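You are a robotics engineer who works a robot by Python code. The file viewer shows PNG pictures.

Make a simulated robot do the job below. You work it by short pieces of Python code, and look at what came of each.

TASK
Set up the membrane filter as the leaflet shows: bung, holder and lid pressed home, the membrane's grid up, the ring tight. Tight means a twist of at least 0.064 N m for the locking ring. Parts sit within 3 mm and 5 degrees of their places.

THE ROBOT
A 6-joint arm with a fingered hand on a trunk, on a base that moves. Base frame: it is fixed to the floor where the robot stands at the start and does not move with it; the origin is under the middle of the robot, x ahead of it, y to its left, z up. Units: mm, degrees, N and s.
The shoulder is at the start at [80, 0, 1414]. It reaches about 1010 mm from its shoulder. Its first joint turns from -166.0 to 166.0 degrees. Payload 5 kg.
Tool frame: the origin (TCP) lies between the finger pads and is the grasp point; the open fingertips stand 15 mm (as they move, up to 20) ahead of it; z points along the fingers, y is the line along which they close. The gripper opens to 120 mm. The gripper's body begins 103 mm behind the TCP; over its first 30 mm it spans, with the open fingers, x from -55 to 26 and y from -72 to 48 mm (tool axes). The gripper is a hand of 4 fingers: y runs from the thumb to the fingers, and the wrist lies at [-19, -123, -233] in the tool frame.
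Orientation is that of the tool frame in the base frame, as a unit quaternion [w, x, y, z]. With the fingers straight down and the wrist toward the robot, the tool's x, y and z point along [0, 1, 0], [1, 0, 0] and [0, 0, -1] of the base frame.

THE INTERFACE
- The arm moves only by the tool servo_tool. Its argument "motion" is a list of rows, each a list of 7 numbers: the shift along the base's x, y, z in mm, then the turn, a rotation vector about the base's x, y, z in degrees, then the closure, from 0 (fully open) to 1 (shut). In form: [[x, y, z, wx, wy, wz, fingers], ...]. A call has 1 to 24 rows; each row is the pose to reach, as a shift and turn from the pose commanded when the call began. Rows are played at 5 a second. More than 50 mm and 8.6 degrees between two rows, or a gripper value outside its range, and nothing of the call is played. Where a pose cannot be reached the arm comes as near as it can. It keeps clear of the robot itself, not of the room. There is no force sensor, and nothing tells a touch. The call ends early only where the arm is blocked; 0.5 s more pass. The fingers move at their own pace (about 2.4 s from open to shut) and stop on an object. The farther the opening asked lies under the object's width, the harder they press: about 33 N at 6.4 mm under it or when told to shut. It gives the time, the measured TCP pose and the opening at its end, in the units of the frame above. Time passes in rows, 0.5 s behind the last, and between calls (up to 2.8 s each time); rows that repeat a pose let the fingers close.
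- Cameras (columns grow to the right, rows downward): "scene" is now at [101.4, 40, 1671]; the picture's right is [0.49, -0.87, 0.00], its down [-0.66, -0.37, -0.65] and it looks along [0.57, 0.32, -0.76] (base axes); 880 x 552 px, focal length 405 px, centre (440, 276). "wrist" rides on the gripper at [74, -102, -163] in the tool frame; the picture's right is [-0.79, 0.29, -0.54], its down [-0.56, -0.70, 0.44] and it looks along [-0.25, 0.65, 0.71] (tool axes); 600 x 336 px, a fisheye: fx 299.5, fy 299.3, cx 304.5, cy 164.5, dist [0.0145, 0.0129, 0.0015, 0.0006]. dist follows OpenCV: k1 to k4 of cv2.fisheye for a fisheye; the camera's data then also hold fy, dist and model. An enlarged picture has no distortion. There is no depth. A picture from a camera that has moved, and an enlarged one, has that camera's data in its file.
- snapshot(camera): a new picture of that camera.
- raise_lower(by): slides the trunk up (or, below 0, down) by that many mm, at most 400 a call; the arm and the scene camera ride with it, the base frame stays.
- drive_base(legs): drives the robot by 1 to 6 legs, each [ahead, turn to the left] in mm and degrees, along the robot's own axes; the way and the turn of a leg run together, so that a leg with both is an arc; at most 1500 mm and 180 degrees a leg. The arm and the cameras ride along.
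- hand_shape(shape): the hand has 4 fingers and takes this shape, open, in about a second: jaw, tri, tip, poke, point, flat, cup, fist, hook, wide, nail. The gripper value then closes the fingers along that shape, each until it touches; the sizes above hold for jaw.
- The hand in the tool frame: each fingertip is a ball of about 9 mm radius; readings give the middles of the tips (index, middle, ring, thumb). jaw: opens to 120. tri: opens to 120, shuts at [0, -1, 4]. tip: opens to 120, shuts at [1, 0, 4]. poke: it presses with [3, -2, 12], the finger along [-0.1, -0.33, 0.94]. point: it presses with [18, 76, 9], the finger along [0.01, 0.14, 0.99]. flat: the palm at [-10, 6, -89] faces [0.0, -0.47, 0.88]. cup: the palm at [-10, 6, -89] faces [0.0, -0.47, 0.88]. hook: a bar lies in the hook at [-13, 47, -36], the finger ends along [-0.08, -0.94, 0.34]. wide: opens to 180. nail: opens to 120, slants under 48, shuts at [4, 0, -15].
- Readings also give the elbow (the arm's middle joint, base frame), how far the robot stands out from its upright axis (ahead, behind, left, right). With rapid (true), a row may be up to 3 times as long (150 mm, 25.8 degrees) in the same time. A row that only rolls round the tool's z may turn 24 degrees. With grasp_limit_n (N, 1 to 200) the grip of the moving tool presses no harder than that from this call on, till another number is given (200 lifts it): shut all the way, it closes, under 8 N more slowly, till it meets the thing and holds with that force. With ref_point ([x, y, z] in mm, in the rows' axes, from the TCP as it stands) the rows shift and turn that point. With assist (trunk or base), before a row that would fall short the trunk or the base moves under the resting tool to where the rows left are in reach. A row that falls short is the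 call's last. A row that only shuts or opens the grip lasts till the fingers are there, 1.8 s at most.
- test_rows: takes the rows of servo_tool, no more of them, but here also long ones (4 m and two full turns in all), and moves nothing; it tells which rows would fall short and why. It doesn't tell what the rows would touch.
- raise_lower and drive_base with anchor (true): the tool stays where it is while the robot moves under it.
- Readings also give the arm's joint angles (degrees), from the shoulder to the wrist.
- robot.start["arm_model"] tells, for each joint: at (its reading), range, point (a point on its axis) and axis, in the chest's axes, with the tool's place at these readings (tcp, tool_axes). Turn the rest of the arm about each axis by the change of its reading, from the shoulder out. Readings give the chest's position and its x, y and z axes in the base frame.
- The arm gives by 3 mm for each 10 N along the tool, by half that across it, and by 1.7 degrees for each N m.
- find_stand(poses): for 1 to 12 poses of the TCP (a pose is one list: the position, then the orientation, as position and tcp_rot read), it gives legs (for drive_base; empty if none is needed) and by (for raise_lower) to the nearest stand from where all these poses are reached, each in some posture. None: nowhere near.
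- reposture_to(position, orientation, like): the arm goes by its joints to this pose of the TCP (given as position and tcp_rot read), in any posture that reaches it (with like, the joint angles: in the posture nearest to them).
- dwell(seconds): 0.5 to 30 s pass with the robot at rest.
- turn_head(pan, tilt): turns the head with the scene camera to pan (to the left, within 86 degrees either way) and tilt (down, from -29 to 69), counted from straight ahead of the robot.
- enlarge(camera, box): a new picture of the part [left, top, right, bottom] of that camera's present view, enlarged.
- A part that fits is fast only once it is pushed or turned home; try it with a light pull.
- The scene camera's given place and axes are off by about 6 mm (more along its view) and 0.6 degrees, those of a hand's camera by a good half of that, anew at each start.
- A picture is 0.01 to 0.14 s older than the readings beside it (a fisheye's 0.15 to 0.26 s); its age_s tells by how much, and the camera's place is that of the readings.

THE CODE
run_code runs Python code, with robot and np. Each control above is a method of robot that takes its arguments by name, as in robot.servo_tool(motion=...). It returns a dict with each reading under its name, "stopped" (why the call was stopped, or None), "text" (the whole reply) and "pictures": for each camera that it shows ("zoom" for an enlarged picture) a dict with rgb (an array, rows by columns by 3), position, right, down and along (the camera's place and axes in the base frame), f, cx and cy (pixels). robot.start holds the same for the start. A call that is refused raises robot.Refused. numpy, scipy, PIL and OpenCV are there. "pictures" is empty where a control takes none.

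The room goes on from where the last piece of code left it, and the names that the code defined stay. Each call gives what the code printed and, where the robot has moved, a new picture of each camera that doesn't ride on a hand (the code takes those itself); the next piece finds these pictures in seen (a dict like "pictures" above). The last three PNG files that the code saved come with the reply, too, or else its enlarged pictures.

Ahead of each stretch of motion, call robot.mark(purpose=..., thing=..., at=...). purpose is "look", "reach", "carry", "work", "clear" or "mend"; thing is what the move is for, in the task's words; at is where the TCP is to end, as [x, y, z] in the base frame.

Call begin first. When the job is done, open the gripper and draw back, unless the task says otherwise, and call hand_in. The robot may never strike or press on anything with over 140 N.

Request:
begin()

```text
The code runs in /workdir/runs/start0.
t: 0.0
position: [339.7, 630.0, 1150.5]
tcp_rot: [0.0, 0.707, 0.707, -0.001]
width: 119.6
shape: jaw
fingertips: [[8.5, 68.0, 4.0], [-14.8, 69.1, 4.3], [-35.8, 69.5, -0.5], [0.4, -69.5, 2.4]]
joint angles: [-77.3, 51.3, 0.0, 79.5, -40.3, -115.0, 54.6]
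elbow: [155.8, 334.9, 1189.2]
trunk travel left (down, up): [-693.0, 147.0]
robot x, y, heading: [0.1, -1.5, 0.0]
stands out: [432.0, 296.0, 720.0, 338.0]
chest position: [1.7, 1.5, 1414.9]
chest axes: [[1.0, 0.0, -0.0001], [0.0, 1.0, -0.0002], [0.0001, 0.0002, 1.0]]
head pan, tilt: [29.0, 49.2]
at 0 s; pictures: scene
```

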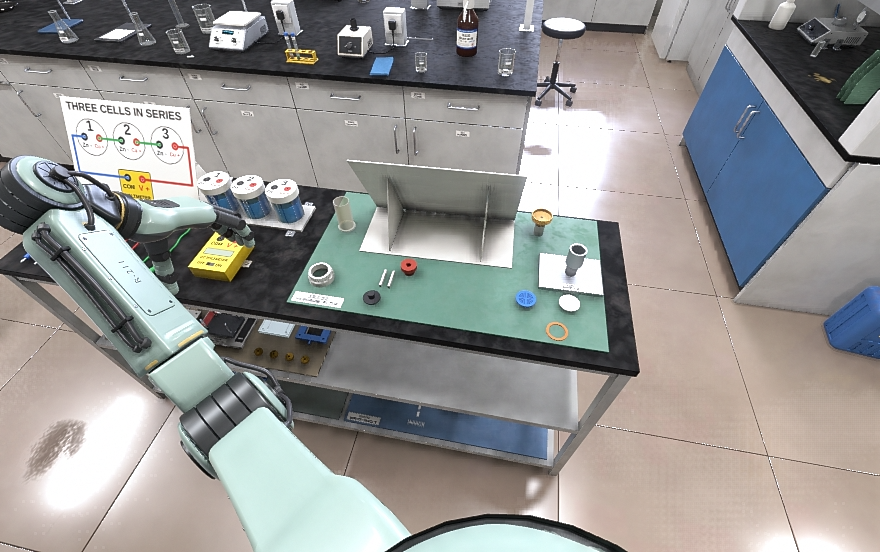

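```python
print({k:v for k,v in robot.start.items() if k not in('pictures',)})
for b in ([270,150,450,330],[470,190,640,360],[340,150,540,280]):
    r=robot.enlarge(camera='scene',box=b)
    print(r['pictures']['zoom']['rgb'].shape, {k:v for k,v in r['pictures']['zoom'].items() if k!='rgb'})
```

```text
{'stopped': None, 'text': 't: 0.0\nposition: [339.7, 630.0, 1150.5]\ntcp_rot: [0.0, 0.707, 0.707, -0.001]\nwidth: 119.6\nshape: jaw\nfingertips: [[8.5, 68.0, 4.0], [-14.8, 69.1, 4.3], [-35.8, 69.5, -0.5], [0.4, -69.5, 2.4]]\njoint angles: [-77.3, 51.3, 0.0, 79.5, -40.3, -115.0, 54.6]\nelbow: [155.8, 334.9, 1189.2]\ntrunk travel left (down, up): [-693.0, 147.0]\nrobot x, y, heading: [0.1, -1.5, 0.0]\nstands out: [432.0, 296.0, 720.0, 338.0]\nchest position: [1.7, 1.5, 1414.9]\nchest axes: [[1.0, 0.0, -0.0001], [0.0, 1.0, -0.0002], [0.0001, 0.0002, 1.0]]\nhead pan, tilt: [29.0, 49.2]', 't': 0.0, 'position': [339.7, 630.0, 1150.5], 'tcp_rot': [0.0, 0.707, 0.707, -0.001], 'width': 119.6, 'shape': 'jaw', 'fingertips': [[8.5, 68.0, 4.0], [-14.8, 69.1, 4.3], [-35.8, 69.5, -0.5], [0.4, -69.5, 2.4]], 'joint angles': [-77.3, 51.3, 0.0, 79.5, -40.3, -115.0, 54.6], 'elbow': [155.8, 334.9, 1189.2], 'trunk travel left (down, up)': [-693.0, 147.0], 'robot x, y, heading': [0.1, -1.5, 0.0], 'stands out': [432.0, 296.0, 720.0, 338.0], 'chest position': [1.7, 1.5, 1414.9], 'chest axes': [[1.0, 0.0, -0.0001], [0.0, 1.0, -0.0002], [0.0001, 0.0002, 1.0]], 'head pan, tilt': [29.0, 49.2], 'arm_model': {'at': [-77.34, 51.32, 0.0, 79.48, -40.35, -114.97, 54.57], 'range': [[-164.0, 164.0], [-66.0, 124.0], [0.0, 0.0], [2.0, 147.0], [-164.0, 164.0], [-115.0, 115.0], [-172.0, 172.0]], 'point': [[79.9, -0.4, 105.1], [79.9, -0.3, 0.1], [100.8, 92.7, -76.2], [154.9, 333.4, -224.0], [178.4, 438.4, -182.2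], [216.8, 609.1, -31.2], [258.9, 609.1, -87.1]], 'axis': [[0.0001, 0.0002, -1.0], [0.9757, -0.2191, 0.0], [0.0, 0.0, 0.0], [0.9757, -0.2191, 0.0], [0.1658, 0.7384, 0.6536], [0.6509, -0.5799, 0.49], [0.6016, 0.0003, -0.7988]], 'slides': [False, False, False, False, False, False, False], 'tcp': [339.6, 628.6, -264.2], 'tool_axes': [[0.0, 1.0, 0.0004], [1.0, 0.0, -0.0003], [-0.0003, 0.0004, -1.0]]}}
(552, 880, 3) {'position': array([ 101.4,   40. , 1671. ]), 'right': array([ 4.853e-01, -8.744e-01,  2.000e-04]), 'down': array([-0.6616, -0.3673, -0.6537]), 'along': array([ 0.5716,  0.3171, -0.7568]), 'f': 1242.1, 'cx': 685.3, 'cy': 386.4, 'age_s': 0.084}
(552, 880, 3) {'position': array([ 101.4,   40. , 1671. ]), 'right': array([ 4.853e-01, -8.744e-01,  2.000e-04]), 'down': array([-0.6616, -0.3673, -0.6537]), 'along': array([ 0.5716,  0.3171, -0.7568]), 'f': 1315.2, 'cx': 66.6, 'cy': 279.2, 'age_s': 0.084}
(552, 880, 3) {'position': array([ 101.4,   40. , 1671. ]), 'right': array([ 4.853e-01, -8.744e-01,  2.000e-04]), 'down': array([-0.6616, -0.3673, -0.6537]), 'along': array([ 0.5716,  0.3171, -0.7568]), 'f': 1719.8, 'cx': 440.0, 'cy': 535.0, 'age_s': 0.084}
at 0 s; pictures: 002_zoom.png, 003_zoom.png, 004_zoom.png
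```

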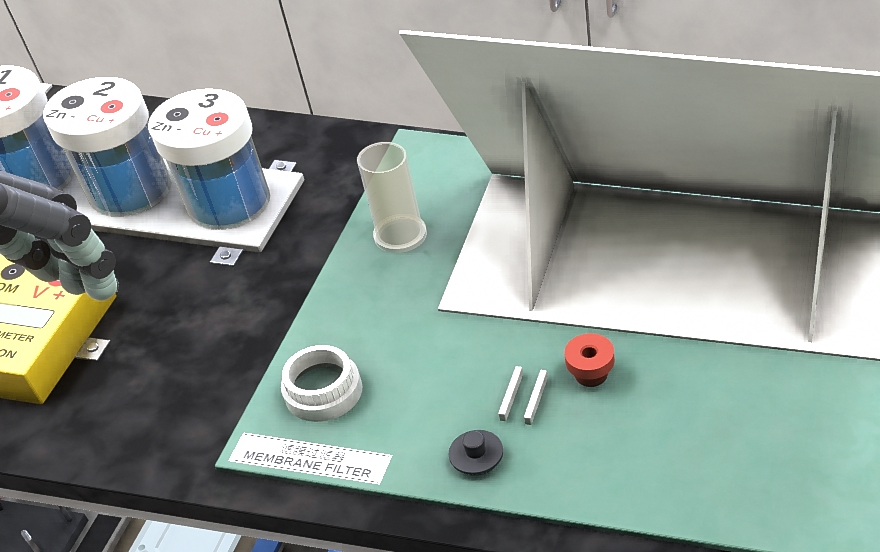

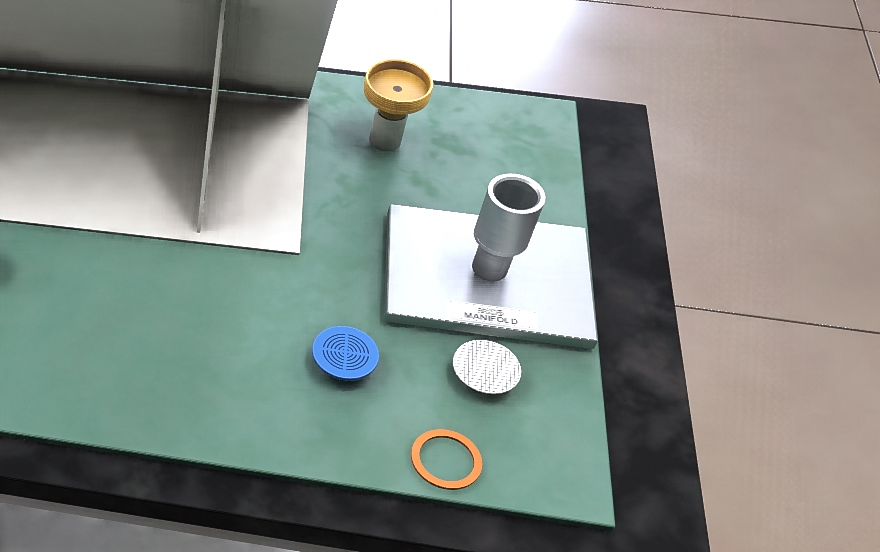

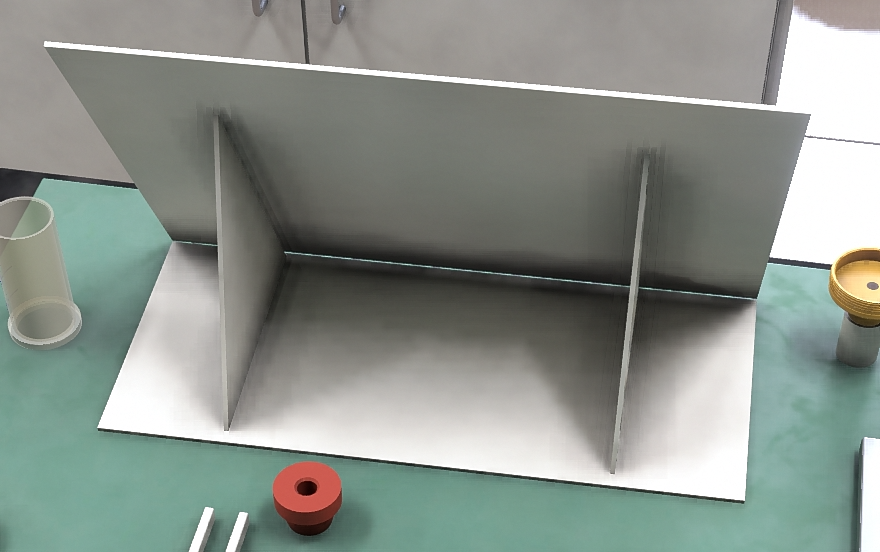

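```python
import cv2
from PIL import Image
def save(p,name): Image.fromarray(p['rgb']).save(name)
S0=robot.snapshot(camera='scene')['pictures']['scene']
W0=robot.snapshot(camera='wrist')['pictures']['wrist']
print({k:v for k,v in W0.items() if k!='rgb'})
save(W0,'w0.png')
def ray(p,u,v):
    if p.get('dist') is not None:
        K=np.array([[p['f'],0,p['cx']],[0,p['fy'],p['cy']],[0,0,1.]])
        xd=(u-p['cx'])/p['f']; yd=(v-p['cy'])/p['fy']; td=np.hypot(xd,yd); k=p['dist']; th=td
        for _ in range(20):
            th=td/(1+k[0]*th**2+k[1]*th**4+k[2]*th**6+k[3]*th**8)
        s=np.sin(th)/max(td,1e-9)
        d=p['right']*xd*s+p['down']*yd*s+p['along']*np.cos(th)
    else:
        d=p['right']*(u-p['cx'])/p['f']+p['down']*(v-p['cy'])/p['f']+p['along']
    return np.array(p['position'],float),d/np.linalg.norm(d)
def onz(p,u,v,z):
    o,d=ray(p,u,v); return o+d*(z-o[2])/d[2]
def proj(p,X):
    X=np.asarray(X,float)-p['position']
    x,y,z=X@p['right'],X@p['down'],X@p['along']
    if p.get('dist') is not None:
        r=np.hypot(x,y); th=np.arctan2(r,z); k=p['dist']
        td=th*(1+k[0]*th**2+k[1]*th**4+k[2]*th**6+k[3]*th**8)
        return np.stack([p['cx']+p['f']*td*x/r,p['cy']+p['fy']*td*y/r],-1)
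    return np.stack([p['cx']+p['f']*x/z,p['cy']+p['f']*y/z],-1)
for z in (800,850,900):
    print(z,[onz(S0,*uv,z).round().tolist() for uv in [(638,374),(619,222),(288,302),(607,351),(347,192),(512,266),(361,250)]])
# floor contact of front-right table leg
print(onz(S0,553,474,0))
Z1=robot.enlarge(camera='scene',box=[300,245,425,320])['pictures']['zoom'];save(Z1,'z1.png')
Z2=robot.enlarge(camera='scene',box=[500,270,615,345])['pictures']['zoom'];save(Z2,'z2.png')
```

```text
{'position': array([ 238. ,  702.7, 1311.8]), 'right': array([ 0.2884, -0.789 ,  0.5425]), 'down': array([-0.7012, -0.5599, -0.4415]), 'along': array([ 0.6521, -0.2531, -0.7147]), 'f': 299.5, 'cx': 304.5, 'cy': 164.5, 'fy': 299.3, 'dist': array([0.0145, 0.0129, 0.0015, 0.0006]), 'model': 'fisheye', 'age_s': 0.171}
800 [[719.0, -150.0, 800.0], [1239.0, 13.0, 800.0], [480.0, 718.0, 800.0], [746.0, -71.0, 800.0], [939.0, 873.0, 800.0], [894.0, 241.0, 800.0], [734.0, 663.0, 800.0]]
850 [[684.0, -139.0, 850.0], [1173.0, 15.0, 850.0], [458.0, 679.0, 850.0], [709.0, -64.0, 850.0], [891.0, 825.0, 850.0], [849.0, 229.0, 850.0], [698.0, 627.0, 850.0]]
900 [[648.0, -128.0, 900.0], [1108.0, 17.0, 900.0], [436.0, 640.0, 900.0], [672.0, -58.0, 900.0], [843.0, 777.0, 900.0], [803.0, 218.0, 900.0], [662.0, 591.0, 900.0]]
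[ 696.8690767  -125.24352074    0.        ]
at 0 s; pictures: w0.png, z1.png, z2.png
```

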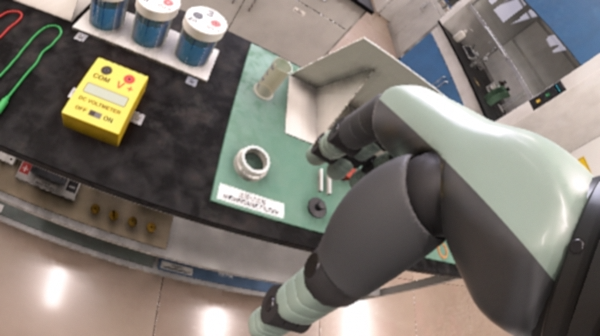

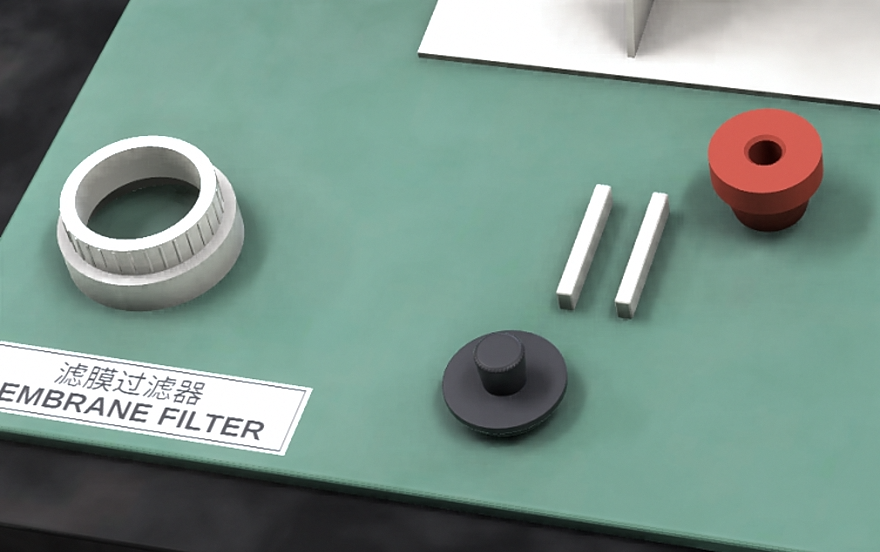

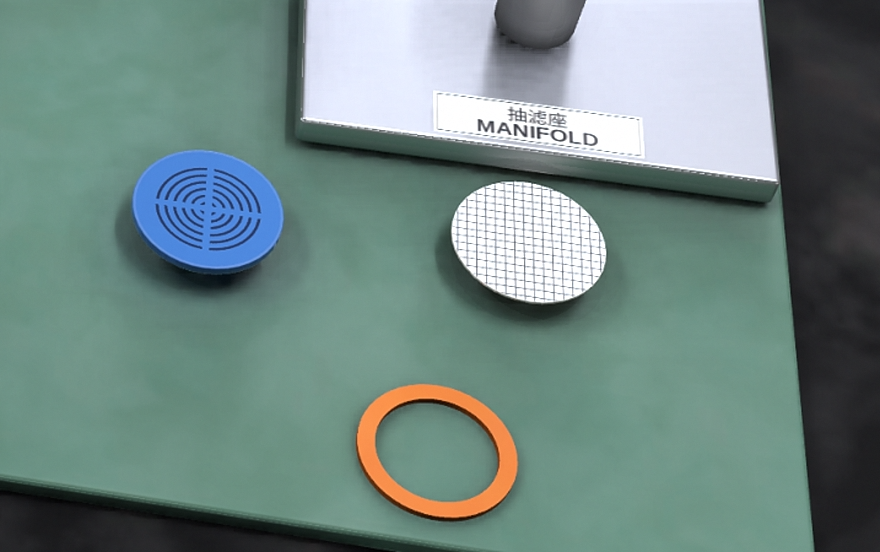

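```python
def tri(obs):
    A=np.zeros((3,3));b=np.zeros(3)
    for p,u,v in obs:
        o,d=ray(p,u,v);M=np.eye(3)-np.outer(d,d);A+=M;b+=M@o
    X=np.linalg.solve(A,b)
    return X,[np.round(proj(p,X)-[u,v],1) for p,u,v in obs]
print('mat corner',tri([(S0,288.5,302),(W0,211,201)]))
print('stand base corner',tri([(S0,360.5,250.5),(W0,286,133)]))
print('board top corner',tri([(S0,347,160.5),(W0,291,73)]))
print('mat far corner',tri([(S0,347,192),(W0,251,43)]))
for n,uv in dict(cab=(735,301),cab2=(683,148),cab3=(880,330),bin=(826,335),bin2=(880,358),bench=(519,205),stool=(556,100),legFR=(553,474),legBR=(583,385)).items():
    print(n,onz(S0,*uv,0).round())
for n,uv in dict(benchtop=(537,93),benchtop2=(0,53),cabtop=(845,157),cabtop2=(732,17)).items():
    print(n,onz(S0,*uv,900).round())
```

```text
mat corner (array([457.40358758, 670.03947421, 861.93328498]), [array([ 0.6, -1.3]), array([-1. ,  1.9])])
stand base corner (array([680.51301637, 611.85413601, 872.28213685]), [array([ 0. , -0.3]), array([-0.1,  0.4])])
board top corner (array([ 753.0797054 ,  688.77141393, 1022.01617366]), [array([-2.1, 22.6]), array([ 14.7, -25.9])])
mat far corner (array([865.8244839 , 800.26152294, 875.43961251]), [array([-0. ,  0.2]), array([ 0.1, -0.2])])
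cab [1955. -678.    0.]
cab2 [3357. -238.    0.]
cab3 [ 2103. -1310.     0.]
bin [ 1941. -1078.     0.]
bin2 [ 1915. -1289.     0.]
bench [2137.  589.    0.]
stool [3630.  840.    0.]
legFR [ 697. -125.    0.]
legBR [1113. -122.   -0.]
benchtop [1750.  497.  900.]
benchtop2 [ 895. 2893.  900.]
cabtop [1810. -574.  900.]
cabtop2 [3163. -139.  900.]
at 0 s; pictures: none, as the robot has not moved
```

```python
from scipy.spatial.transform import Rotation as Rot
from scipy.optimize import least_squares
AM=robot.start['arm_model']
def fk(q,full=False):
    # chest axes
    R=np.eye(3);t=np.zeros(3);pts=[]
    for i in range(7):
        a=np.array(AM['axis'][i],float);p=np.array(AM['point'][i],float)
        pts.append(R@p+t)
        if np.linalg.norm(a)<.5: continue
        Ri=Rot.from_rotvec(a/np.linalg.norm(a)*np.radians(q[i]-AM['at'][i])).as_matrix()
        t=t+R@(p-Ri@p);R=R@Ri
    T=R@np.array(AM['tcp'])+t; Rt=R@np.array(AM['tool_axes']).T
    return (T,Rt,pts) if full else (T,Rt)
RNG=np.array(AM['range']);IDX=[0,1,3,4,5,6]
def ik(P,R,q0,lim=True):
    def mk(x):
        q=np.zeros(7);q[IDX]=x;return q
    def f(x):
        T,Rt=fk(mk(x));return np.r_[T-P,Rot.from_matrix(Rt@R.T).as_rotvec()*300]
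    x0=np.array(q0,float)[IDX]
    if lim:
        x0=np.clip(x0,RNG[IDX,0]+.01,RNG[IDX,1]-.01)
        s=least_squares(f,x0,bounds=(RNG[IDX,0],RNG[IDX,1]))
    else: s=least_squares(f,x0)
    return mk(s.x),np.linalg.norm(s.fun)
th=np.radians(18.1);nv=np.array([np.cos(th),np.sin(th),0]);tv=np.array([-np.sin(th),np.cos(th),0])
def nt(X): return np.array([X@nv,X@tv,X[2]]).round()
for n,(u,v,z) in dict(ring=(321,276,870),lid=(372,299,870),bung=(409,272,870),funnel=(346.5,226,870),holder=(538.5,233,870),manifold=(571,273,885),blue=(526,299,890),memb=(569,303,890),gasket=(557,331,870),FR=(638,374,866),BR=(619,222,866),footL=(376,207,870),footR=(514.5,220,870),baseL=(360.5,250.5,870),baseR=(512,266.5,870)).items():
    X=onz(S0,u,v,z);print(n,X.round(),nt(X))
X,e=tri([(S0,347,160.5),(W0,362,39)]);print(X,nt(X),e)
print(nt(onz(S0,527,177,X[2])))
for q in ([0,0,0,2,0,0,0],[0,90,0,2,0,0,0],[0,90,0,90,0,0,0],[0,45,0,45,0,0,0]):
    T,R,p=fk(q,True);print(q,T.round(),p[3].round(),p[5].round());print(R.round(2))
```

```text
ring [555. 648. 870.] [729. 443. 870.]
lid [558. 487. 870.] [682. 290. 870.]
bung [679. 454. 870.] [786. 220. 870.]
funnel [743. 709. 870.] [926. 443. 870.]
holder [987. 207. 870.] [1002. -110.  870.]
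manifold [868.  79. 885.] [ 850. -195.  885.]
blue [728. 149. 890.] [738. -85. 890.]
memb [767.  54. 890.] [ 746. -187.  890.]
gasket [691.  54. 870.] [ 673. -163.  870.]
FR [ 672. -135.  866.] [ 597. -337.  866.]
BR [1153.   15.  866.] [1100. -343.  866.]
footL [855. 683. 870.] [1025.  383.  870.]
footR [1006.  289.  870.] [1046.  -38.  870.]
baseL [681. 613. 870.] [838. 371. 870.]
baseR [829. 224. 870.] [857. -45. 870.]
[ 714.40897105  628.28469107 1127.82021206] [ 874.  375. 1128.] [array([0.3, 1.6]), array([ 0.7, -2. ])]
[ 895.  -41. 1128.]
[0, 0, 0, 2, 0, 0, 0] [   59.    19. -1009.] [ 119.   -0. -407.] [  92.   -0. -748.]
[[-0.    0.82 -0.57]
 [ 1.    0.    0.  ]
 [ 0.   -0.57 -0.82]]
[0, 90, 0, 2, 0, 0, 0] [1089.   19.  -21.] [487.  -0.  39.] [828.  -0.  12.]
[[-0.    0.57  0.82]
 [ 1.   -0.    0.  ]
 [ 0.    0.82 -0.57]]
[0, 90, 0, 90, 0, 0, 0] [568.  19. 639.] [487.  -0.  39.] [526.  -0. 379.]
[[-0.  -0.8  0.6]
 [ 1.  -0.  -0. ]
 [ 0.   0.6  0.8]]
[0, 45, 0, 45, 0, 0, 0] [ 995.   19. -341.] [ 395.   -0. -260.] [ 735.   -0. -299.]
[[-0.   0.6  0.8]
 [ 1.  -0.   0. ]
 [ 0.   0.8 -0.6]]
at 0 s; pictures: none, as the robot has not moved
```

```python
th=np.radians(17.4);nv=np.array([np.cos(th),np.sin(th),0]);tv=np.array([-np.sin(th),np.cos(th),0]);zv=np.array([0,0,1.])
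def B(n,t,z): return nv*n+tv*t+zv*z
def Rz(a): return Rot.from_euler('z',a,degrees=True).as_matrix()
RD=np.array([[0,1,0],[1,0,0],[0,0,-1.]]).T
def Rdown(yaw): return Rz(yaw)@RD   # yaw: heading of tool y
CAMP=np.array([74,-102,-163.]);
def quat2R(q): return Rot.from_quat([q[1],q[2],q[3],q[0]]).as_matrix()
R0=quat2R(robot.start['tcp_rot'])
CAMR=R0.T@np.stack([W0['right'],W0['down'],W0['along']],1)
CAMP=R0.T@(W0['position']-np.array(robot.start['position']));print(CAMP,CAMR.T)
def wcam(P,R):
    c=dict(W0);c['position']=P+R@CAMP;M=R@CAMR;c['right'],c['down'],c['along']=M[:,0],M[:,1],M[:,2];return c
mask=np.zeros((336,600),np.uint8)
cv2.fillPoly(mask,[np.array([(300,160),(325,125),(385,85),(440,85),(530,125),(600,175),(600,336),(245,336),(250,295),(300,255),(345,185)])],1)
LF=np.array([[855,683,870],[1006,289,870],[714,628,1128],[863,239,1128.]])
pts=np.array([LF[0]*(1-a)*(1-b)+LF[1]*a*(1-b)+LF[2]*(1-a)*b+LF[3]*a*b for a in np.linspace(0,1,7) for b in np.linspace(0,1,4)])
ln=np.cross(LF[1]-LF[0],LF[2]-LF[0]);ln/=np.linalg.norm(ln);ln*=np.sign(ln[2]);print(ln)
base=B(230,60,0);Rb=Rz(17.4)
rng=np.random.default_rng(0);res=[]
for i in range(40000):
    q=np.array([rng.uniform(-45,25),rng.uniform(55,95),0,rng.uniform(8,60),rng.uniform(-50,50),rng.uniform(-112,-50),rng.uniform(-120,120)])
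    T,R=fk(q);P=base+Rb@T+[0,0,1415];R=Rb@R
    if P[2]<1190: continue
    c=wcam(P,R);uv=proj(c,pts)
    if (uv[:,0]<5).any() or (uv[:,0]>594).any() or (uv[:,1]<5).any() or (uv[:,1]>330).any(): continue
    if mask[uv[:,1].astype(int),uv[:,0].astype(int)].any(): continue
    d=c['position']-pts;L=np.linalg.norm(d,axis=1);s=((d@ln)/L**2).min()*1000
    res.append((s,q.round(),nt(P),Rot.from_matrix(R@Rdown(17.4).T).as_rotvec(degrees=True).round(),nt(c['position'])))
res.sort(key=lambda r:-r[0]);print(len(res))
for r in res[:15]:print(r)
```

```text
[  72.47188214 -101.92811786 -161.25865896] [[-0.78976683  0.28763317 -0.54179085]
 [-0.55927427 -0.70057427  0.44328285]
 [-0.25208951  0.65311049  0.71413421]]
[0.80542301 0.30867735 0.50597635]
86
(np.float64(0.5044938610474716), array([  11.,   80.,    0.,   29.,    9., -112.,  -22.]), array([ 988.,  -39., 1207.]), array([-7., 36., 16.]), array([ 988.,    5., 1406.]))
(np.float64(0.4916605868337357), array([   1.,   95.,    0.,   10.,   24., -101.,  -86.]), array([1043.,  113., 1279.]), array([-15.,   5.,  90.]), array([ 963.,   53., 1457.]))
(np.float64(0.4911068409916972), array([ -13.,   93.,    0.,   27.,    1., -107.,  -64.]), array([1036.,  201., 1346.]), array([-33.,   9.,  72.]), array([ 932.,  219., 1520.]))
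(np.float64(0.4856702178258382), array([  22.,   93.,    0.,   12.,   21., -111.,   35.]), array([ 991.,  -82., 1302.]), array([ 21.,  51., -42.]), array([1054., -116., 1493.]))
(np.float64(0.4634202953805296), array([ -20.,   92.,    0.,   16.,  -24., -105.,  -25.]), array([1001.,  210., 1296.]), array([-43.,  21.,  29.]), array([ 941.,  340., 1443.]))
(np.float64(0.45974403882149106), array([ -20.,   92.,    0.,   16.,    3., -104.,  -76.]), array([1007.,  282., 1267.]), array([-36.,  12.,  92.]), array([ 923.,  278., 1454.]))
(np.float64(0.4490760070528597), array([   2.,   91.,    0.,   34.,   31., -108.,  -72.]), array([1057.,  124., 1376.]), array([-11.,  -6.,  80.]), array([ 944.,   57., 1531.]))
(np.float64(0.42953122738076616), array([  11.,   86.,    0.,   34.,   25., -108.,  -45.]), array([1038.,    8., 1310.]), array([-3., 14., 46.]), array([ 954.,   -2., 1496.]))
(np.float64(0.4288976903062185), array([  21.,   90.,    0.,   26.,   25., -112.,    4.]), array([1002.,  -82., 1339.]), array([16., 34., -7.]), array([ 997.,  -87., 1543.]))
(np.float64(0.42409762128538475), array([ 13.,  90.,   0.,  21.,  37., -94., -66.]), array([1086.,   21., 1304.]), array([ 1., -3., 61.]), array([ 965.,  -36., 1459.]))
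(np.float64(0.423819154278293), array([   7.,   94.,    0.,   17.,   38., -107.,  -85.]), array([1038.,   90., 1333.]), array([-3., -3., 89.]), array([ 953.,   -8., 1491.]))
(np.float64(0.42087017406024624), array([  11.,   93.,    0.,   35.,   22., -106.,  -35.]), array([1.053e+03, 1.000e+00, 1.412e+03]), array([-3.,  7., 35.]), array([ 948.,   12., 1586.]))
(np.float64(0.4006221684448107), array([   7.,   88.,    0.,   44.,   33., -109.,  -61.]), array([1058.,   77., 1403.]), array([-8., -8., 68.]), array([ 927.,   24., 1551.]))
(np.float64(0.39335280897463604), array([ 14.,  88.,   0.,  37.,  36., -98., -53.]), array([1090.,   -5., 1384.]), array([-0., -8., 51.]), array([ 948.,  -41., 1526.]))
(np.float64(0.38705448949570675), array([  17.,   90.,    0.,   38.,   23., -112.,  -21.]), array([1019.,  -67., 1388.]), array([ 3., 16., 19.]), array([ 948.,  -48., 1578.]))
at 0 s; pictures: none, as the robot has not moved
```

```python
from scipy.optimize import minimize
from scipy.ndimage import distance_transform_edt
free=np.pad(1-mask,1);DT=distance_transform_edt(free)[1:-1,1:-1]
HB=np.array([[x,y,z] for x in(-60,29) for y in (-80,0,88) for z in(-155,-70,14)])
bp=np.array([LF[0]*(1-a)*(1-b)+LF[1]*a*(1-b)+LF[2]*(1-a)*b+LF[3]*a*b for a in np.linspace(0,1,21) for b in np.linspace(0,1,15)])
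def ev(q):
    T,R=fk(q);P=base+Rb@T+[0,0,1415];R=Rb@R
    c=wcam(P,R);uv=proj(c,pts)
    if (uv<0).any() or (uv[:,0]>599).any() or (uv[:,1]>335).any(): return None
    m=DT[uv[:,1].astype(int),uv[:,0].astype(int)].min()
    d=c['position']-pts;L=np.linalg.norm(d,axis=1);s=((d@ln)/L**2).min()*1000
    H=P+HB@R.T;cl=np.linalg.norm(H[:,None]-bp[None],axis=2).min()
    ang=np.degrees(Rot.from_matrix(R@Rdown(17.4).T).magnitude())
    return s,m,cl,ang,P,R
best=res[0][1].astype(float);bs=-9
for i in range(15000):
    q=best+rng.normal(size=7)*np.array([2,2,0,3,4,3,5])*rng.choice([.3,1,2])
    if q[5]<-110 or q[3]<14: continue
    e=ev(q)
    if e is None: continue
    sc=e[0]-e[3]*.002-max(0,8-e[1])*.05-max(0,60-e[2])*.02
    if sc>bs:bs=sc;best=q;be=e
print(best.round(),be[:4],nt(be[4]),Rot.from_matrix(be[5]@Rdown(17.4).T).as_rotvec(degrees=True).round())
print(proj(wcam(be[4],be[5]),LF).round())
# reach of the parts
for nm,(n,t,z) in dict(ring=(724,452,890),lid=(678,298,890),bung=(783,230,900),funnel=(920,454,930),holder=(1003,-98,930),man=(852,-185,1000),memb=(748,-178,890),gasket=(675,-155,880)).items():
    ok=[]
    for yaw in range(-150,151,15):
        q,e=ik(Rb.T@(B(n,t,z)-base-[0,0,1415]),Rdown(yaw),[np.degrees(np.arctan2(60-t,n-310)),40,0,60,0,-70,-yaw*.8])
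        if e<1: ok.append(yaw)
    print(nm,ok)
```

```text
[  -5.   87.    0.   18.   -6. -105.  -22.] (np.float64(0.7057103058219378), np.float64(8.0), np.float64(140.08517574386593), np.float64(44.50409474676604)) [1014.   91. 1231.] [-24.  30.  22.]
[[161.  11.]
 [284. 200.]
 [  9.  15.]
 [237. 329.]]
ring [-60, -45, -30, -15, 0, 15, 30, 45, 60, 75, 90, 105, 120, 135, 150]
lid [-45, -30, -15, 0, 15, 30, 45, 60, 75, 90, 105, 120]
bung [-60, -45, -30, -15, 0, 15, 30, 45, 60, 75, 90, 105]
funnel [-45, -30, -15, 0, 15, 30, 45, 60, 75, 90]
holder [-105, -90, -75, -60, -45, -30, -15, 0, 15, 30, 45, 60]
man [-90, -75, -60, -45, -30, -15, 0, 15, 30, 45, 60]
memb [-105, -90, -75, -60, -45, -30, -15, 0, 15, 30, 45, 60]
gasket [-105, -90, -75, -60, -45, -30, -15, 0, 15, 30, 45]
at 0 s; pictures: none, as the robot has not moved
```

```python
ZS0={}
for nm,b in dict(man=[520,225,630,300],hold=[505,195,585,245],funnel=[305,188,395,240]).items():
    ZS0[nm]=robot.enlarge(camera='scene',box=b)['pictures']['zoom']
robot.mark(purpose='reach',thing='membrane filter parts on the table',at=[360,773,1150])
r=robot.drive_base(legs=[[115,30],[116,-12.6]]);print(r['text'])
r=robot.turn_head(pan=0,tilt=52);print(r['text'])
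S1=r['pictures'].get('scene')
W1=robot.snapshot(camera='wrist')['pictures']['wrist'];save(W1,'w1.png')
```

```text
t: 3.6
position: [352.0, 774.6, 1149.0]
tcp_rot: [0.0, 0.594, 0.805, 0.0]
width: 119.9
shape: jaw
fingertips: [[8.5, 68.0, 4.0], [-14.8, 69.1, 4.3], [-35.8, 69.5, -0.5], [-0.1, -70.2, 1.9]]
joint angles: [-77.3, 51.3, 0.0, 79.5, -40.3, -115.0, 54.6]
elbow: [264.2, 439.0, 1189.8]
trunk travel left (down, up): [-693.0, 147.0]
robot x, y, heading: [214.5, 71.8, 17.4]
stands out: [431.0, 296.0, 720.0, 338.0]
chest position: [211.0, 74.6, 1413.0]
chest axes: [[0.956, 0.2934, 0.0008], [-0.2934, 0.956, -0.0004], [-0.0009, 0.0002, 1.0]]
head pan, tilt: [29.0, 49.2]
t: 5.0
position: [353.2, 774.2, 1150.3]
tcp_rot: [0.0, 0.594, 0.805, 0.0]
width: 119.9
shape: jaw
fingertips: [[8.5, 68.0, 4.0], [-14.8, 69.1, 4.3], [-35.8, 69.5, -0.5], [-0.1, -70.2, 1.9]]
joint angles: [-77.4, 51.3, 0.0, 79.5, -40.4, -115.0, 54.6]
elbow: [264.2, 439.0, 1189.8]
trunk travel left (down, up): [-693.0, 147.0]
robot x, y, heading: [214.4, 71.7, 17.4]
stands out: [432.0, 296.0, 720.0, 338.0]
chest position: [212.4, 76.2, 1414.5]
chest axes: [[0.956, 0.2934, -0.0001], [-0.2934, 0.956, -0.0002], [0.0, 0.0002, 1.0]]
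head pan, tilt: [0.1, 52.0]
at 5 s; pictures: scene, w1.png
```

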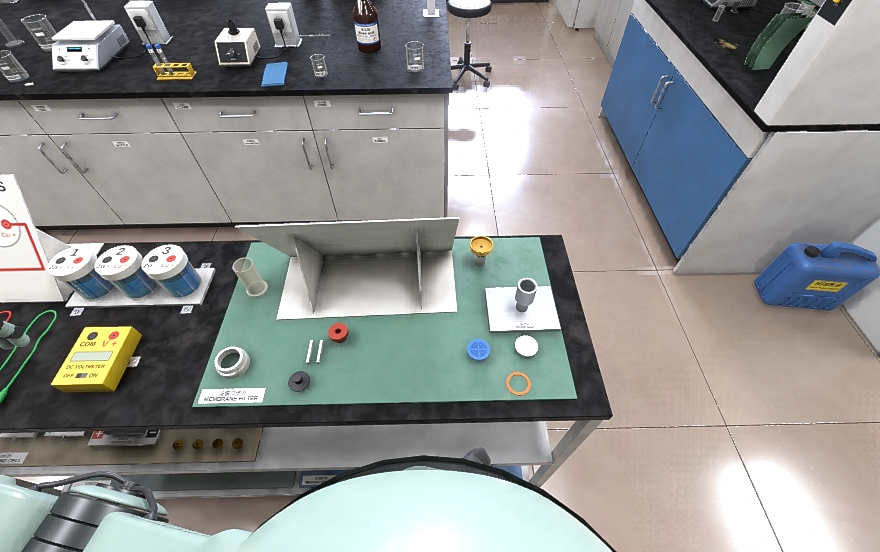

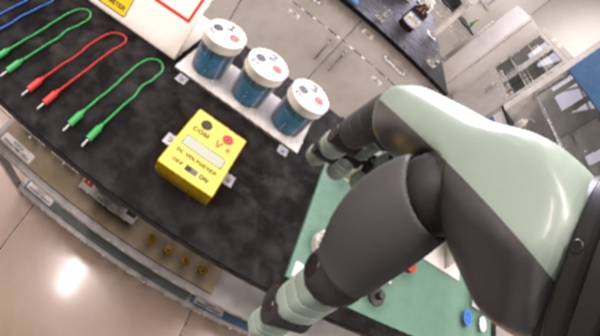

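```python
S1=robot.snapshot(camera='scene')['pictures']['scene'];print({k:v for k,v in S1.items() if k!='rgb'})
def zoom(cam,u,v,w=147):
    h=w*(552/880 if cam=='scene' else 336/600)
    return robot.enlarge(camera=cam,box=[u-w/2,v-h/2,u+w/2,v+h/2])['pictures']['zoom']
ZS1={}
for nm,(u,v) in dict(man=(520,300),hold=(482,255),funnel=(255,278),ring=(240,370),bung=(320,355),discs=(505,365)).items():
    ZS1[nm]=zoom('scene',u,v)
for nm,o in dict(TL=[(S0,347,160.5),(S1,235.5,225)],TR=[(S0,527,177),(S1,459.5,217.5)],BL=[(S0,360.5,250.5),(S1,277,319)],BR=[(S0,512,266.5),(S1,456.5,312)],matFR=[(S0,607.5,351),(S1,577,399)],matFL=[(S0,288.5,302),(S1,192.5,406)],matBR=[(S0,597.5,220),(S1,540.5,237)]).items():
    X,e=tri(o);print(nm,X.round(),nt(X),e)
for nm in ('man','hold','discs'): save(ZS1[nm],f'a_{nm}.png')
```

```text
{'position': array([ 316.8,  106.9, 1667.1]), 'right': array([ 2.945e-01, -9.557e-01,  2.000e-04]), 'down': array([-0.7526, -0.232 , -0.6162]), 'along': array([ 0.589 ,  0.1813, -0.7876]), 'f': 405.0, 'cx': 440.0, 'cy': 276.0, 'age_s': 0.074}
TL [ 731.  644. 1117.] [ 890.  396. 1117.] [array([0.1, 0.1]), array([-0.2, -0.1])]
TR [ 870.  240. 1124.] [ 902.  -32. 1124.] [array([0.6, 0.1]), array([-0.7,  0.1])]
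BL [683. 614. 868.] [835. 382. 868.] [array([0. , 0.1]), array([-0.1, -0. ])]
BR [807. 219. 894.] [835. -33. 894.] [array([-0.,  0.]), array([ 0.1, -0. ])]
matFR [687. -63. 881.] [ 637. -265.  881.] [array([0.8, 0. ]), array([-0.8,  0.1])]
matFL [454. 671. 861.] [634. 504. 861.] [array([-0.4, -0.2]), array([0.6, 0.1])]
matBR [1099.   72.  891.] [1071. -260.  891.] [array([ 0.3, -0. ]), array([-0.3,  0.1])]
at 5 s; pictures: a_man.png, a_hold.png, a_discs.png
```

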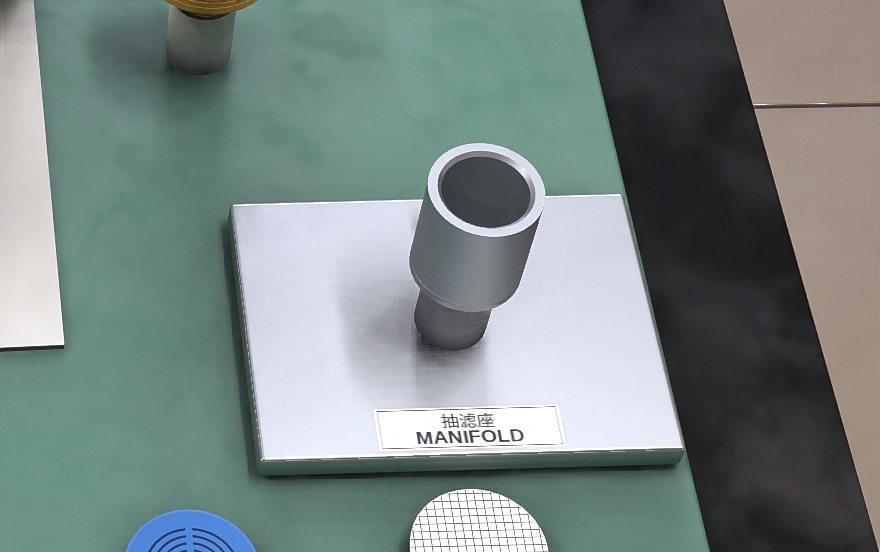

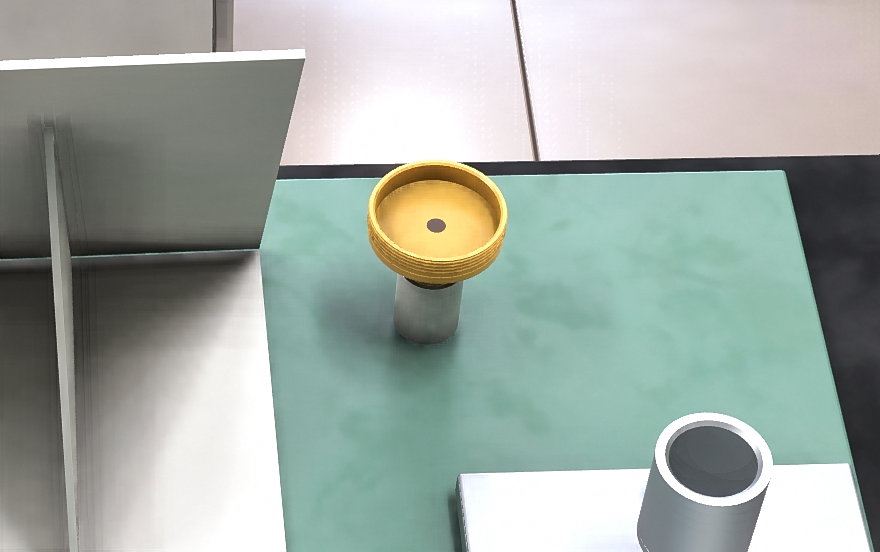

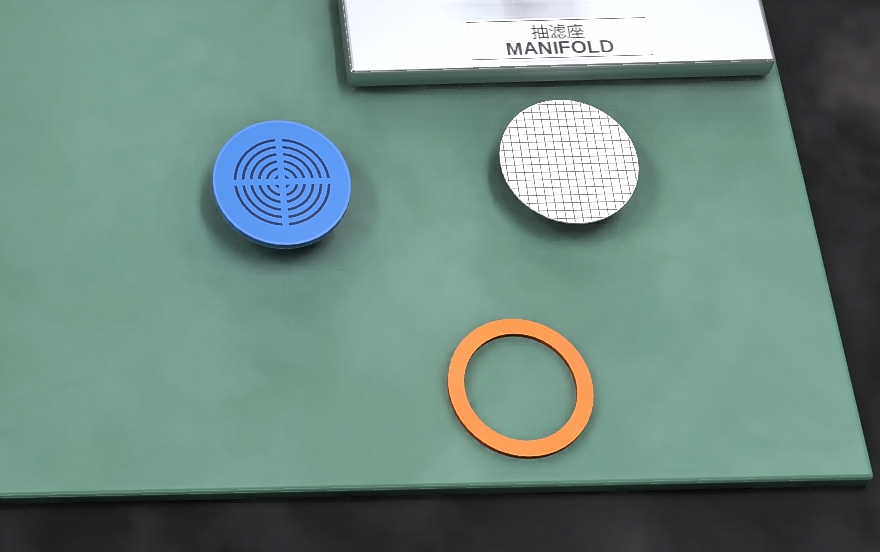

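```python
for nm in ('funnel','ring','bung'): save(ZS1[nm],f'a_{nm}.png')
LAST=r
def pose(r): return np.array(r['position'],float),quat2R(r['tcp_rot'])
def chest(r): return np.array(r['chest position']),np.array(r['chest axes']).T
CH,CR=chest(r)
def IK(P,R,q0): return ik(CR.T@(P-CH),CR.T@R,q0)
def FK(q):
    T,R,p=fk(q,True);return CH+CR@T,CR@R,[CH+CR@x for x in p]
P,R,_=FK(r['joint angles']);print(P,pose(r)[0])
base=np.array([CH[0],CH[1],0])
LF=np.array([B(1032,390,868),B(1044,-32,868),B(890,394,1122),B(902,-32,1122)])
pts=np.array([LF[0]*(1-a)*(1-b)+LF[1]*a*(1-b)+LF[2]*(1-a)*b+LF[3]*a*b for a in np.linspace(0,1,7) for b in np.linspace(0,1,4)])
bp=np.array([LF[0]*(1-a)*(1-b)+LF[1]*a*(1-b)+LF[2]*(1-a)*b+LF[3]*a*b for a in np.linspace(0,1,21) for b in np.linspace(0,1,15)])
bs=-9;best=best+[-4,0,0,0,0,0,0]
for i in range(25000):
    q=best+rng.normal(size=7)*np.array([2,2,0,3,4,3,5])*rng.choice([.3,1,2])
    if q[5]<-110 or q[3]<16: continue
    e=ev(q)
    if e is None: continue
    sc=e[0]-e[3]*.002-max(0,10-e[1])*.05-max(0,60-e[2])*.02
    if sc>bs:bs=sc;best=q;be=e
print(best.round(),be[:4],nt(be[4]),Rot.from_matrix(be[5]@Rdown(17.4).T).as_rotvec(degrees=True).round())
print(proj(wcam(be[4],be[5]),LF).round(),[nt(x) for x in FK(best)[2]])
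```

```text
[ 352.0787737   776.56206051 1150.05960302] [ 353.2  774.2 1150.3]
[ -10.   90.    0.   17.   -9. -102.  -14.] (np.float64(0.6642999588721084), np.float64(10.0), np.float64(158.42327175134272), np.float64(39.71151113549047)) [1020.  101. 1256.] [-24.  26.  18.]
[[144.  29.]
 [265. 209.]
 [ 10.  27.]
 [237. 326.]] [array([ 305.,    8., 1520.]), array([ 305.,    8., 1415.]), array([ 426.,   28., 1415.]), array([ 707.,   75., 1453.]), array([ 821.,   94., 1449.]), array([1039.,  130., 1517.]), array([1046.,  120., 1448.])]
at 5 s; pictures: a_funnel.png, a_ring.png, a_bung.png
```

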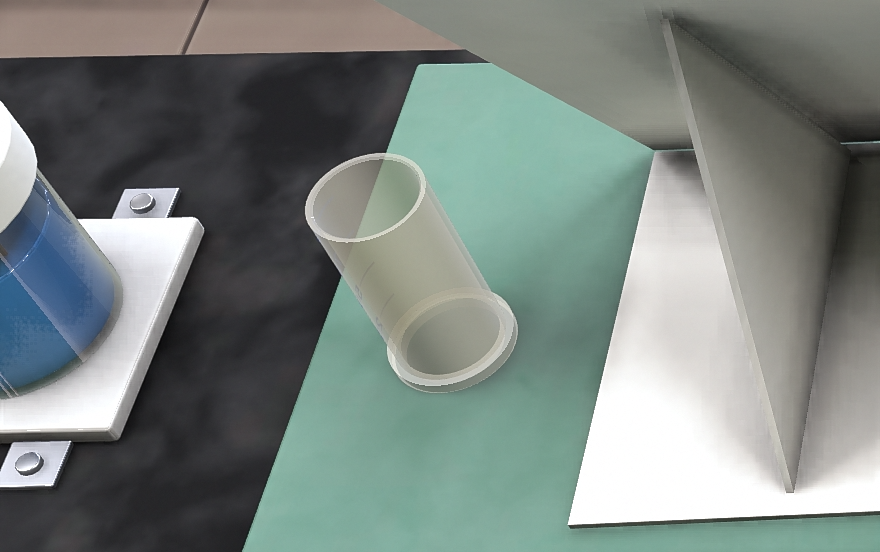

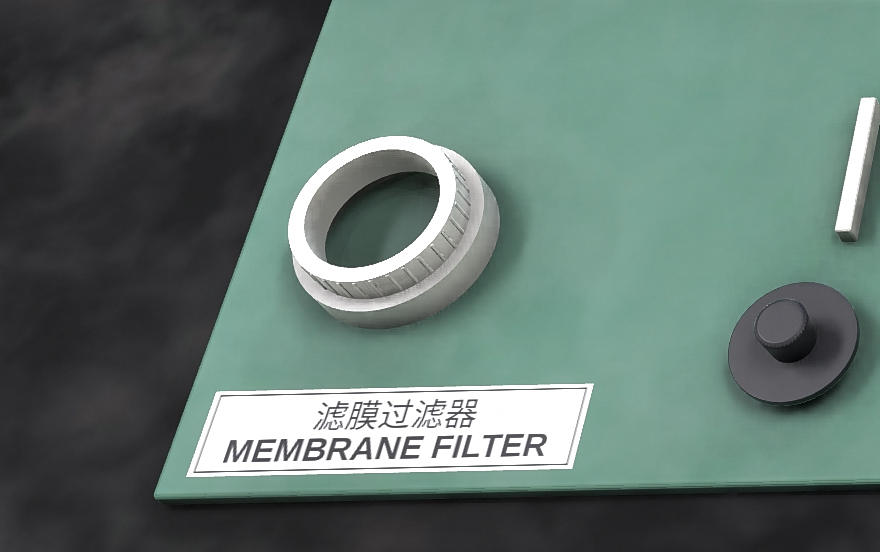

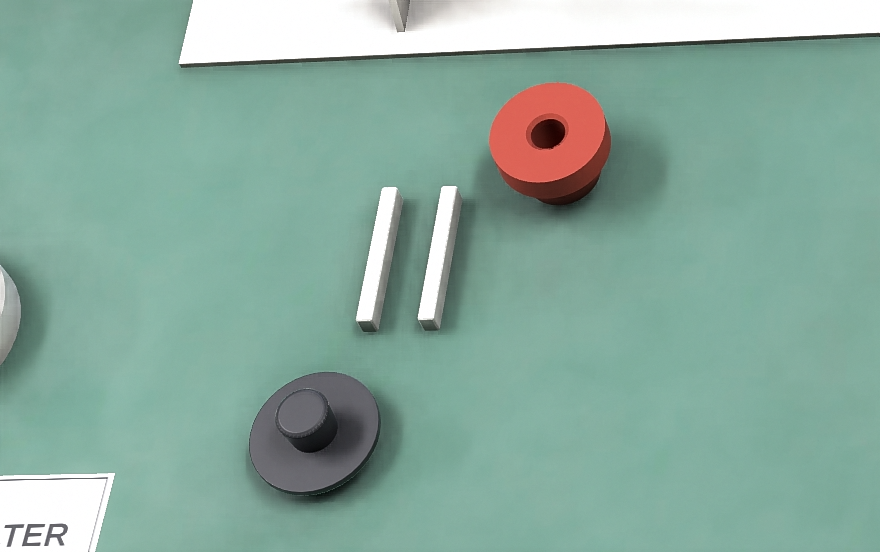

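```python
from scipy.spatial.transform import Slerp
CMD=list(pose(LAST));GR=0.0
def rows_to(wps,step=45,dang=8,g=None,ease=True):
    # wps: list of (P,R[,grip]); polyline with rounded corners
    Ps=[CMD[0]];Rs=[CMD[1]];Gs=[GR]
    for w in wps:
        Ps.append(np.array(w[0],float));Rs.append(w[1] if w[1] is not None else Rs[-1]);Gs.append(w[2] if len(w)>2 else Gs[-1])
    out=[]
    for i in range(len(wps)):
        st=wps[i][3] if len(wps[i])>3 else step
        a=np.degrees(Rot.from_matrix(Rs[i+1]@Rs[i].T).magnitude())
        n=max(1,int(np.ceil(max(np.linalg.norm(Ps[i+1]-Ps[i])/st,a/dang)-1e-6)))
        sl=Slerp([0,1],Rot.from_matrix([Rs[i],Rs[i+1]]))
        for k in range(1,n+1):
            s=k/n;out.append((Ps[i]+(Ps[i+1]-Ps[i])*s,sl(s).as_matrix(),Gs[i]+(Gs[i+1]-Gs[i])*s))
    return out
def rel(seq):
    return [[*(P-CMD[0]).round(2).tolist(),*Rot.from_matrix(R@CMD[1].T).as_rotvec(degrees=True).round(3).tolist(),float(np.clip(g,0,1))] for P,R,g in seq]
def play(seq,quiet=False,**kw):
    global CMD,GR,LAST
    for i in range(0,len(seq),24):
        s=seq[i:i+24]
        r=robot.servo_tool(motion=rel(s),**kw);LAST=r
        if r['stopped']:
            print('STOPPED',r['text']);CMD=list(pose(r));GR=s[-1][2];return r
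        CMD=[s[-1][0].copy(),s[-1][1].copy()];GR=s[-1][2]
    if not quiet: status(r)
    return r
def status(r):
    P,R=pose(r)
    print('t',r['t'],'pos',P,'err',(P-CMD[0]).round(1),'rot err',Rot.from_matrix(R@CMD[1].T).as_rotvec(degrees=True).round(2),'w',r['width'],'tips',r['fingertips'],'q',r['joint angles'],'chest',r['chest position'])
def go(wps,quiet=False,step=45,dang=8,**kw): return play(rows_to(wps,step,dang),quiet,**kw)
def test(seq):
    if len(seq)>24: seq=[seq[int(round(i))] for i in np.linspace(0,len(seq)-1,24)]
    print(robot.test_rows(motion=rel(seq))['text'])
PL,RL=be[4],be[5]
Rm=Slerp([0,1],Rot.from_matrix([CMD[1],RL]))(.5).as_matrix()
seq=rows_to([(B(760,380,1235),Rm),(PL,RL)]);print(len(seq));test(seq)
q=LAST['joint angles']
for P,R,g in seq:
    q,e=IK(P,R,q);print(q.round(),round(e,1),nt(FK(q)[2][3]))
```

```text
17
would fall short: row 1, 2, 3, 4, 5, 6, 7, 8, 9, 10, 11, 12, 13, 14, 15, 16, 17 (row 1: joint 5 at its end (1 is at the shoulder); short by 35.0 mm and 2.0 degrees; another posture of the arm reaches the last pose; with assist the robot looks for a place from which the rows are in reach)
fingertips at the last pose, as now bent (base frame): [[985.0, 438.0, 1214.0], [999.0, 421.0, 1216.0], [1014.0, 406.0, 1224.0], [893.0, 370.0, 1293.0]]
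[ -74.   49.    0.   85.  -39. -115.   49.] 17.8 [ 401.  328. 1178.]
[ -70.   48.    0.   89.  -37. -115.   43.] 33.5 [ 419.  315. 1169.]
[ -66.   47.    0.   93.  -35. -115.   38.] 48.4 [ 438.  302. 1163.]
[ -62.   46.    0.   95.  -33. -115.   33.] 62.5 [ 457.  290. 1160.]
[ -58.   46.    0.   96.  -31. -115.   28.] 75.8 [ 478.  277. 1159.]
[ -53.   46.    0.   97.  -29. -115.   24.] 88.0 [ 499.  265. 1162.]
[ -49.   47.    0.   96.  -26. -115.   19.] 99.1 [ 522.  253. 1168.]
[ -44.   49.    0.   94.  -24. -115.   15.] 108.8 [ 546.  241. 1180.]
[ -39.   52.    0.   89.  -21. -115.   11.] 108.9 [ 574.  226. 1197.]
[ -35.   57.    0.   80.  -18. -115.    8.] 105.9 [ 605.  212. 1225.]
[ -30.   64.    0.   68.  -15. -115.    5.] 98.5 [ 639.  197. 1271.]
[ -26.   71.    0.   55.  -12. -115.    2.] 85.6 [ 665.  179. 1320.]
[ -22.   75.    0.   49.  -11. -115.   -1.] 68.7 [ 680.  157. 1344.]
[ -19.   77.    0.   46.  -10. -115.   -5.] 49.1 [ 690.  136. 1358.]
[ -16.   78.    0.   44.  -10. -115.   -9.] 27.3 [ 697.  115. 1366.]
[ -13.   79.    0.   43.   -9. -115.  -13.] 3.7 [ 703.   95. 1372.]
[ -10.   90.    0.   17.   -9. -102.  -14.] 0.0 [ 706.   77. 1455.]
at 5 s; pictures: scene
```

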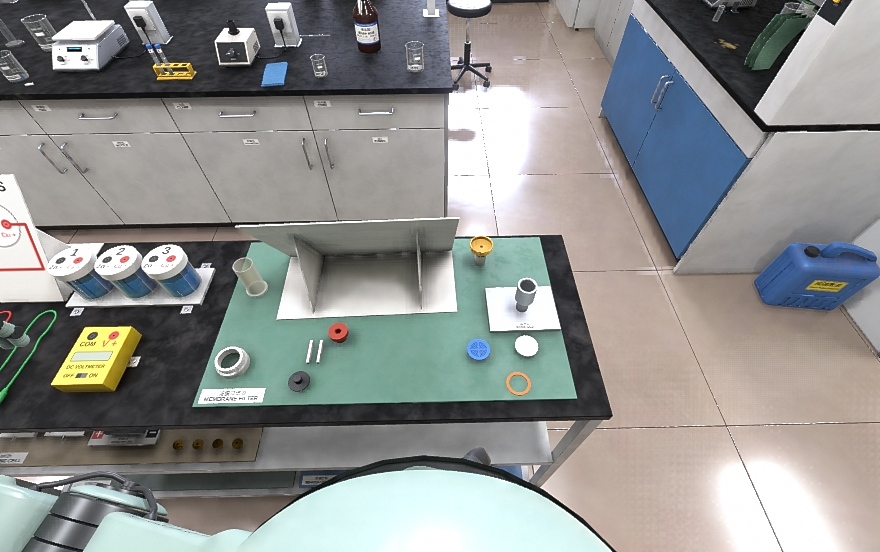

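```python
qa=np.array(LAST['joint angles']);qb=best.copy()
P0,R0_,_=FK(qa);dP=CMD[0]-P0
seq=[]
N=20
for k in range(1,N+1):
    s=k/N;q=qa+(qb-qa)*s
    s2=1-(1-s)**1.5
    q[1]=qa[1]+(qb[1]-qa[1])*s2;q[3]=qa[3]+(qb[3]-qa[3])*(s*.5+s2*.5);q[5]=qa[5]+(qb[5]-qa[5])*min(1,s2*1.3)
    P,R,p=FK(q);P=P+dP*(1-s);seq.append((P,R,0.))
    H=P+HB@R.T;print(nt(P),round(np.linalg.norm(H[:,None]-bp[None],axis=2).min()),round(np.linalg.norm(P-(seq[-2][0] if k>1 else CMD[0]))))
test(seq)
```

```text
[ 605.  632. 1161.] 267 38
[ 642.  627. 1171.] 239 38
[ 678.  618. 1181.] 212 39
[ 714.  606. 1191.] 187 39
[ 749.  591. 1201.] 164 40
[ 783.  573. 1210.] 146 40
[ 816.  551. 1219.] 135 40
[ 847.  527. 1227.] 131 40
[ 877.  500. 1235.] 121 41
[ 904.  471. 1242.] 124 41
[ 929.  439. 1248.] 129 41
[ 952.  406. 1253.] 127 41
[ 970.  370. 1258.] 135 41
[ 985.  332. 1261.] 145 41
[ 997.  293. 1263.] 153 40
[1007.  254. 1265.] 159 40
[1014.  215. 1265.] 163 40
[1019.  175. 1264.] 164 40
[1021.  136. 1261.] 163 40
[1021.   97. 1256.] 158 40
every row is in reach
fingertips at the last pose, as now bent (base frame): [[987.0, 433.0, 1213.0], [1001.0, 416.0, 1215.0], [1016.0, 401.0, 1223.0], [895.0, 366.0, 1292.0]]
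at 5 s; pictures: scene
```

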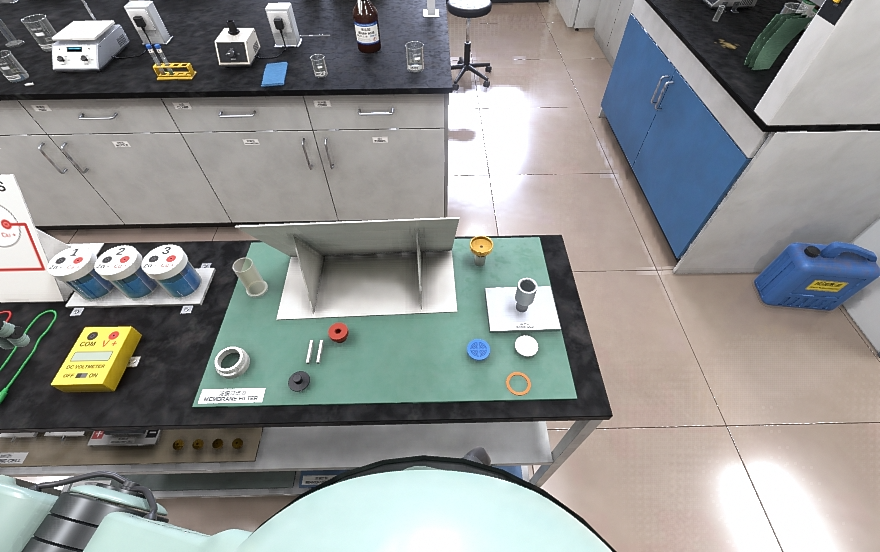

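```python
robot.mark(purpose='look',thing='leaflet',at=seq[-1][0].round().tolist())
r=play(seq)
W2=robot.snapshot(camera='wrist')['pictures']['wrist'];save(W2,'w2.png')
ZL=robot.enlarge(camera='wrist',box=[0,0,300,336])['pictures']['zoom'];save(ZL,'zl.png');print({k:v for k,v in ZL.items() if k!='rgb'})
```

```text
t 10.0 pos [ 944.2  398.6 1251.1] err [-1.1  1.2 -4.7] rot err [-0.05  0.11 -0.01] w 119.9 tips [[8.5, 68.0, 4.0], [-14.8, 69.1, 4.3], [-35.8, 69.5, -0.5], [-0.1, -70.2, 1.9]] q [-9.8, 89.7, 0.0, 17.3, -8.9, -102.0, -14.3] chest [212.3, 76.2, 1414.5]
{'position': array([ 886. ,  483.8, 1429.7]), 'right': array([ 0.8802, -0.2316,  0.4144]), 'down': array([-0.3049, -0.9448,  0.1194]), 'along': array([ 0.3638, -0.2315, -0.9022]), 'f': 304.8, 'cx': 575.7, 'cy': 291.4, 'age_s': 0.173}
at 10 s; pictures: scene, w2.png, zl.png
```

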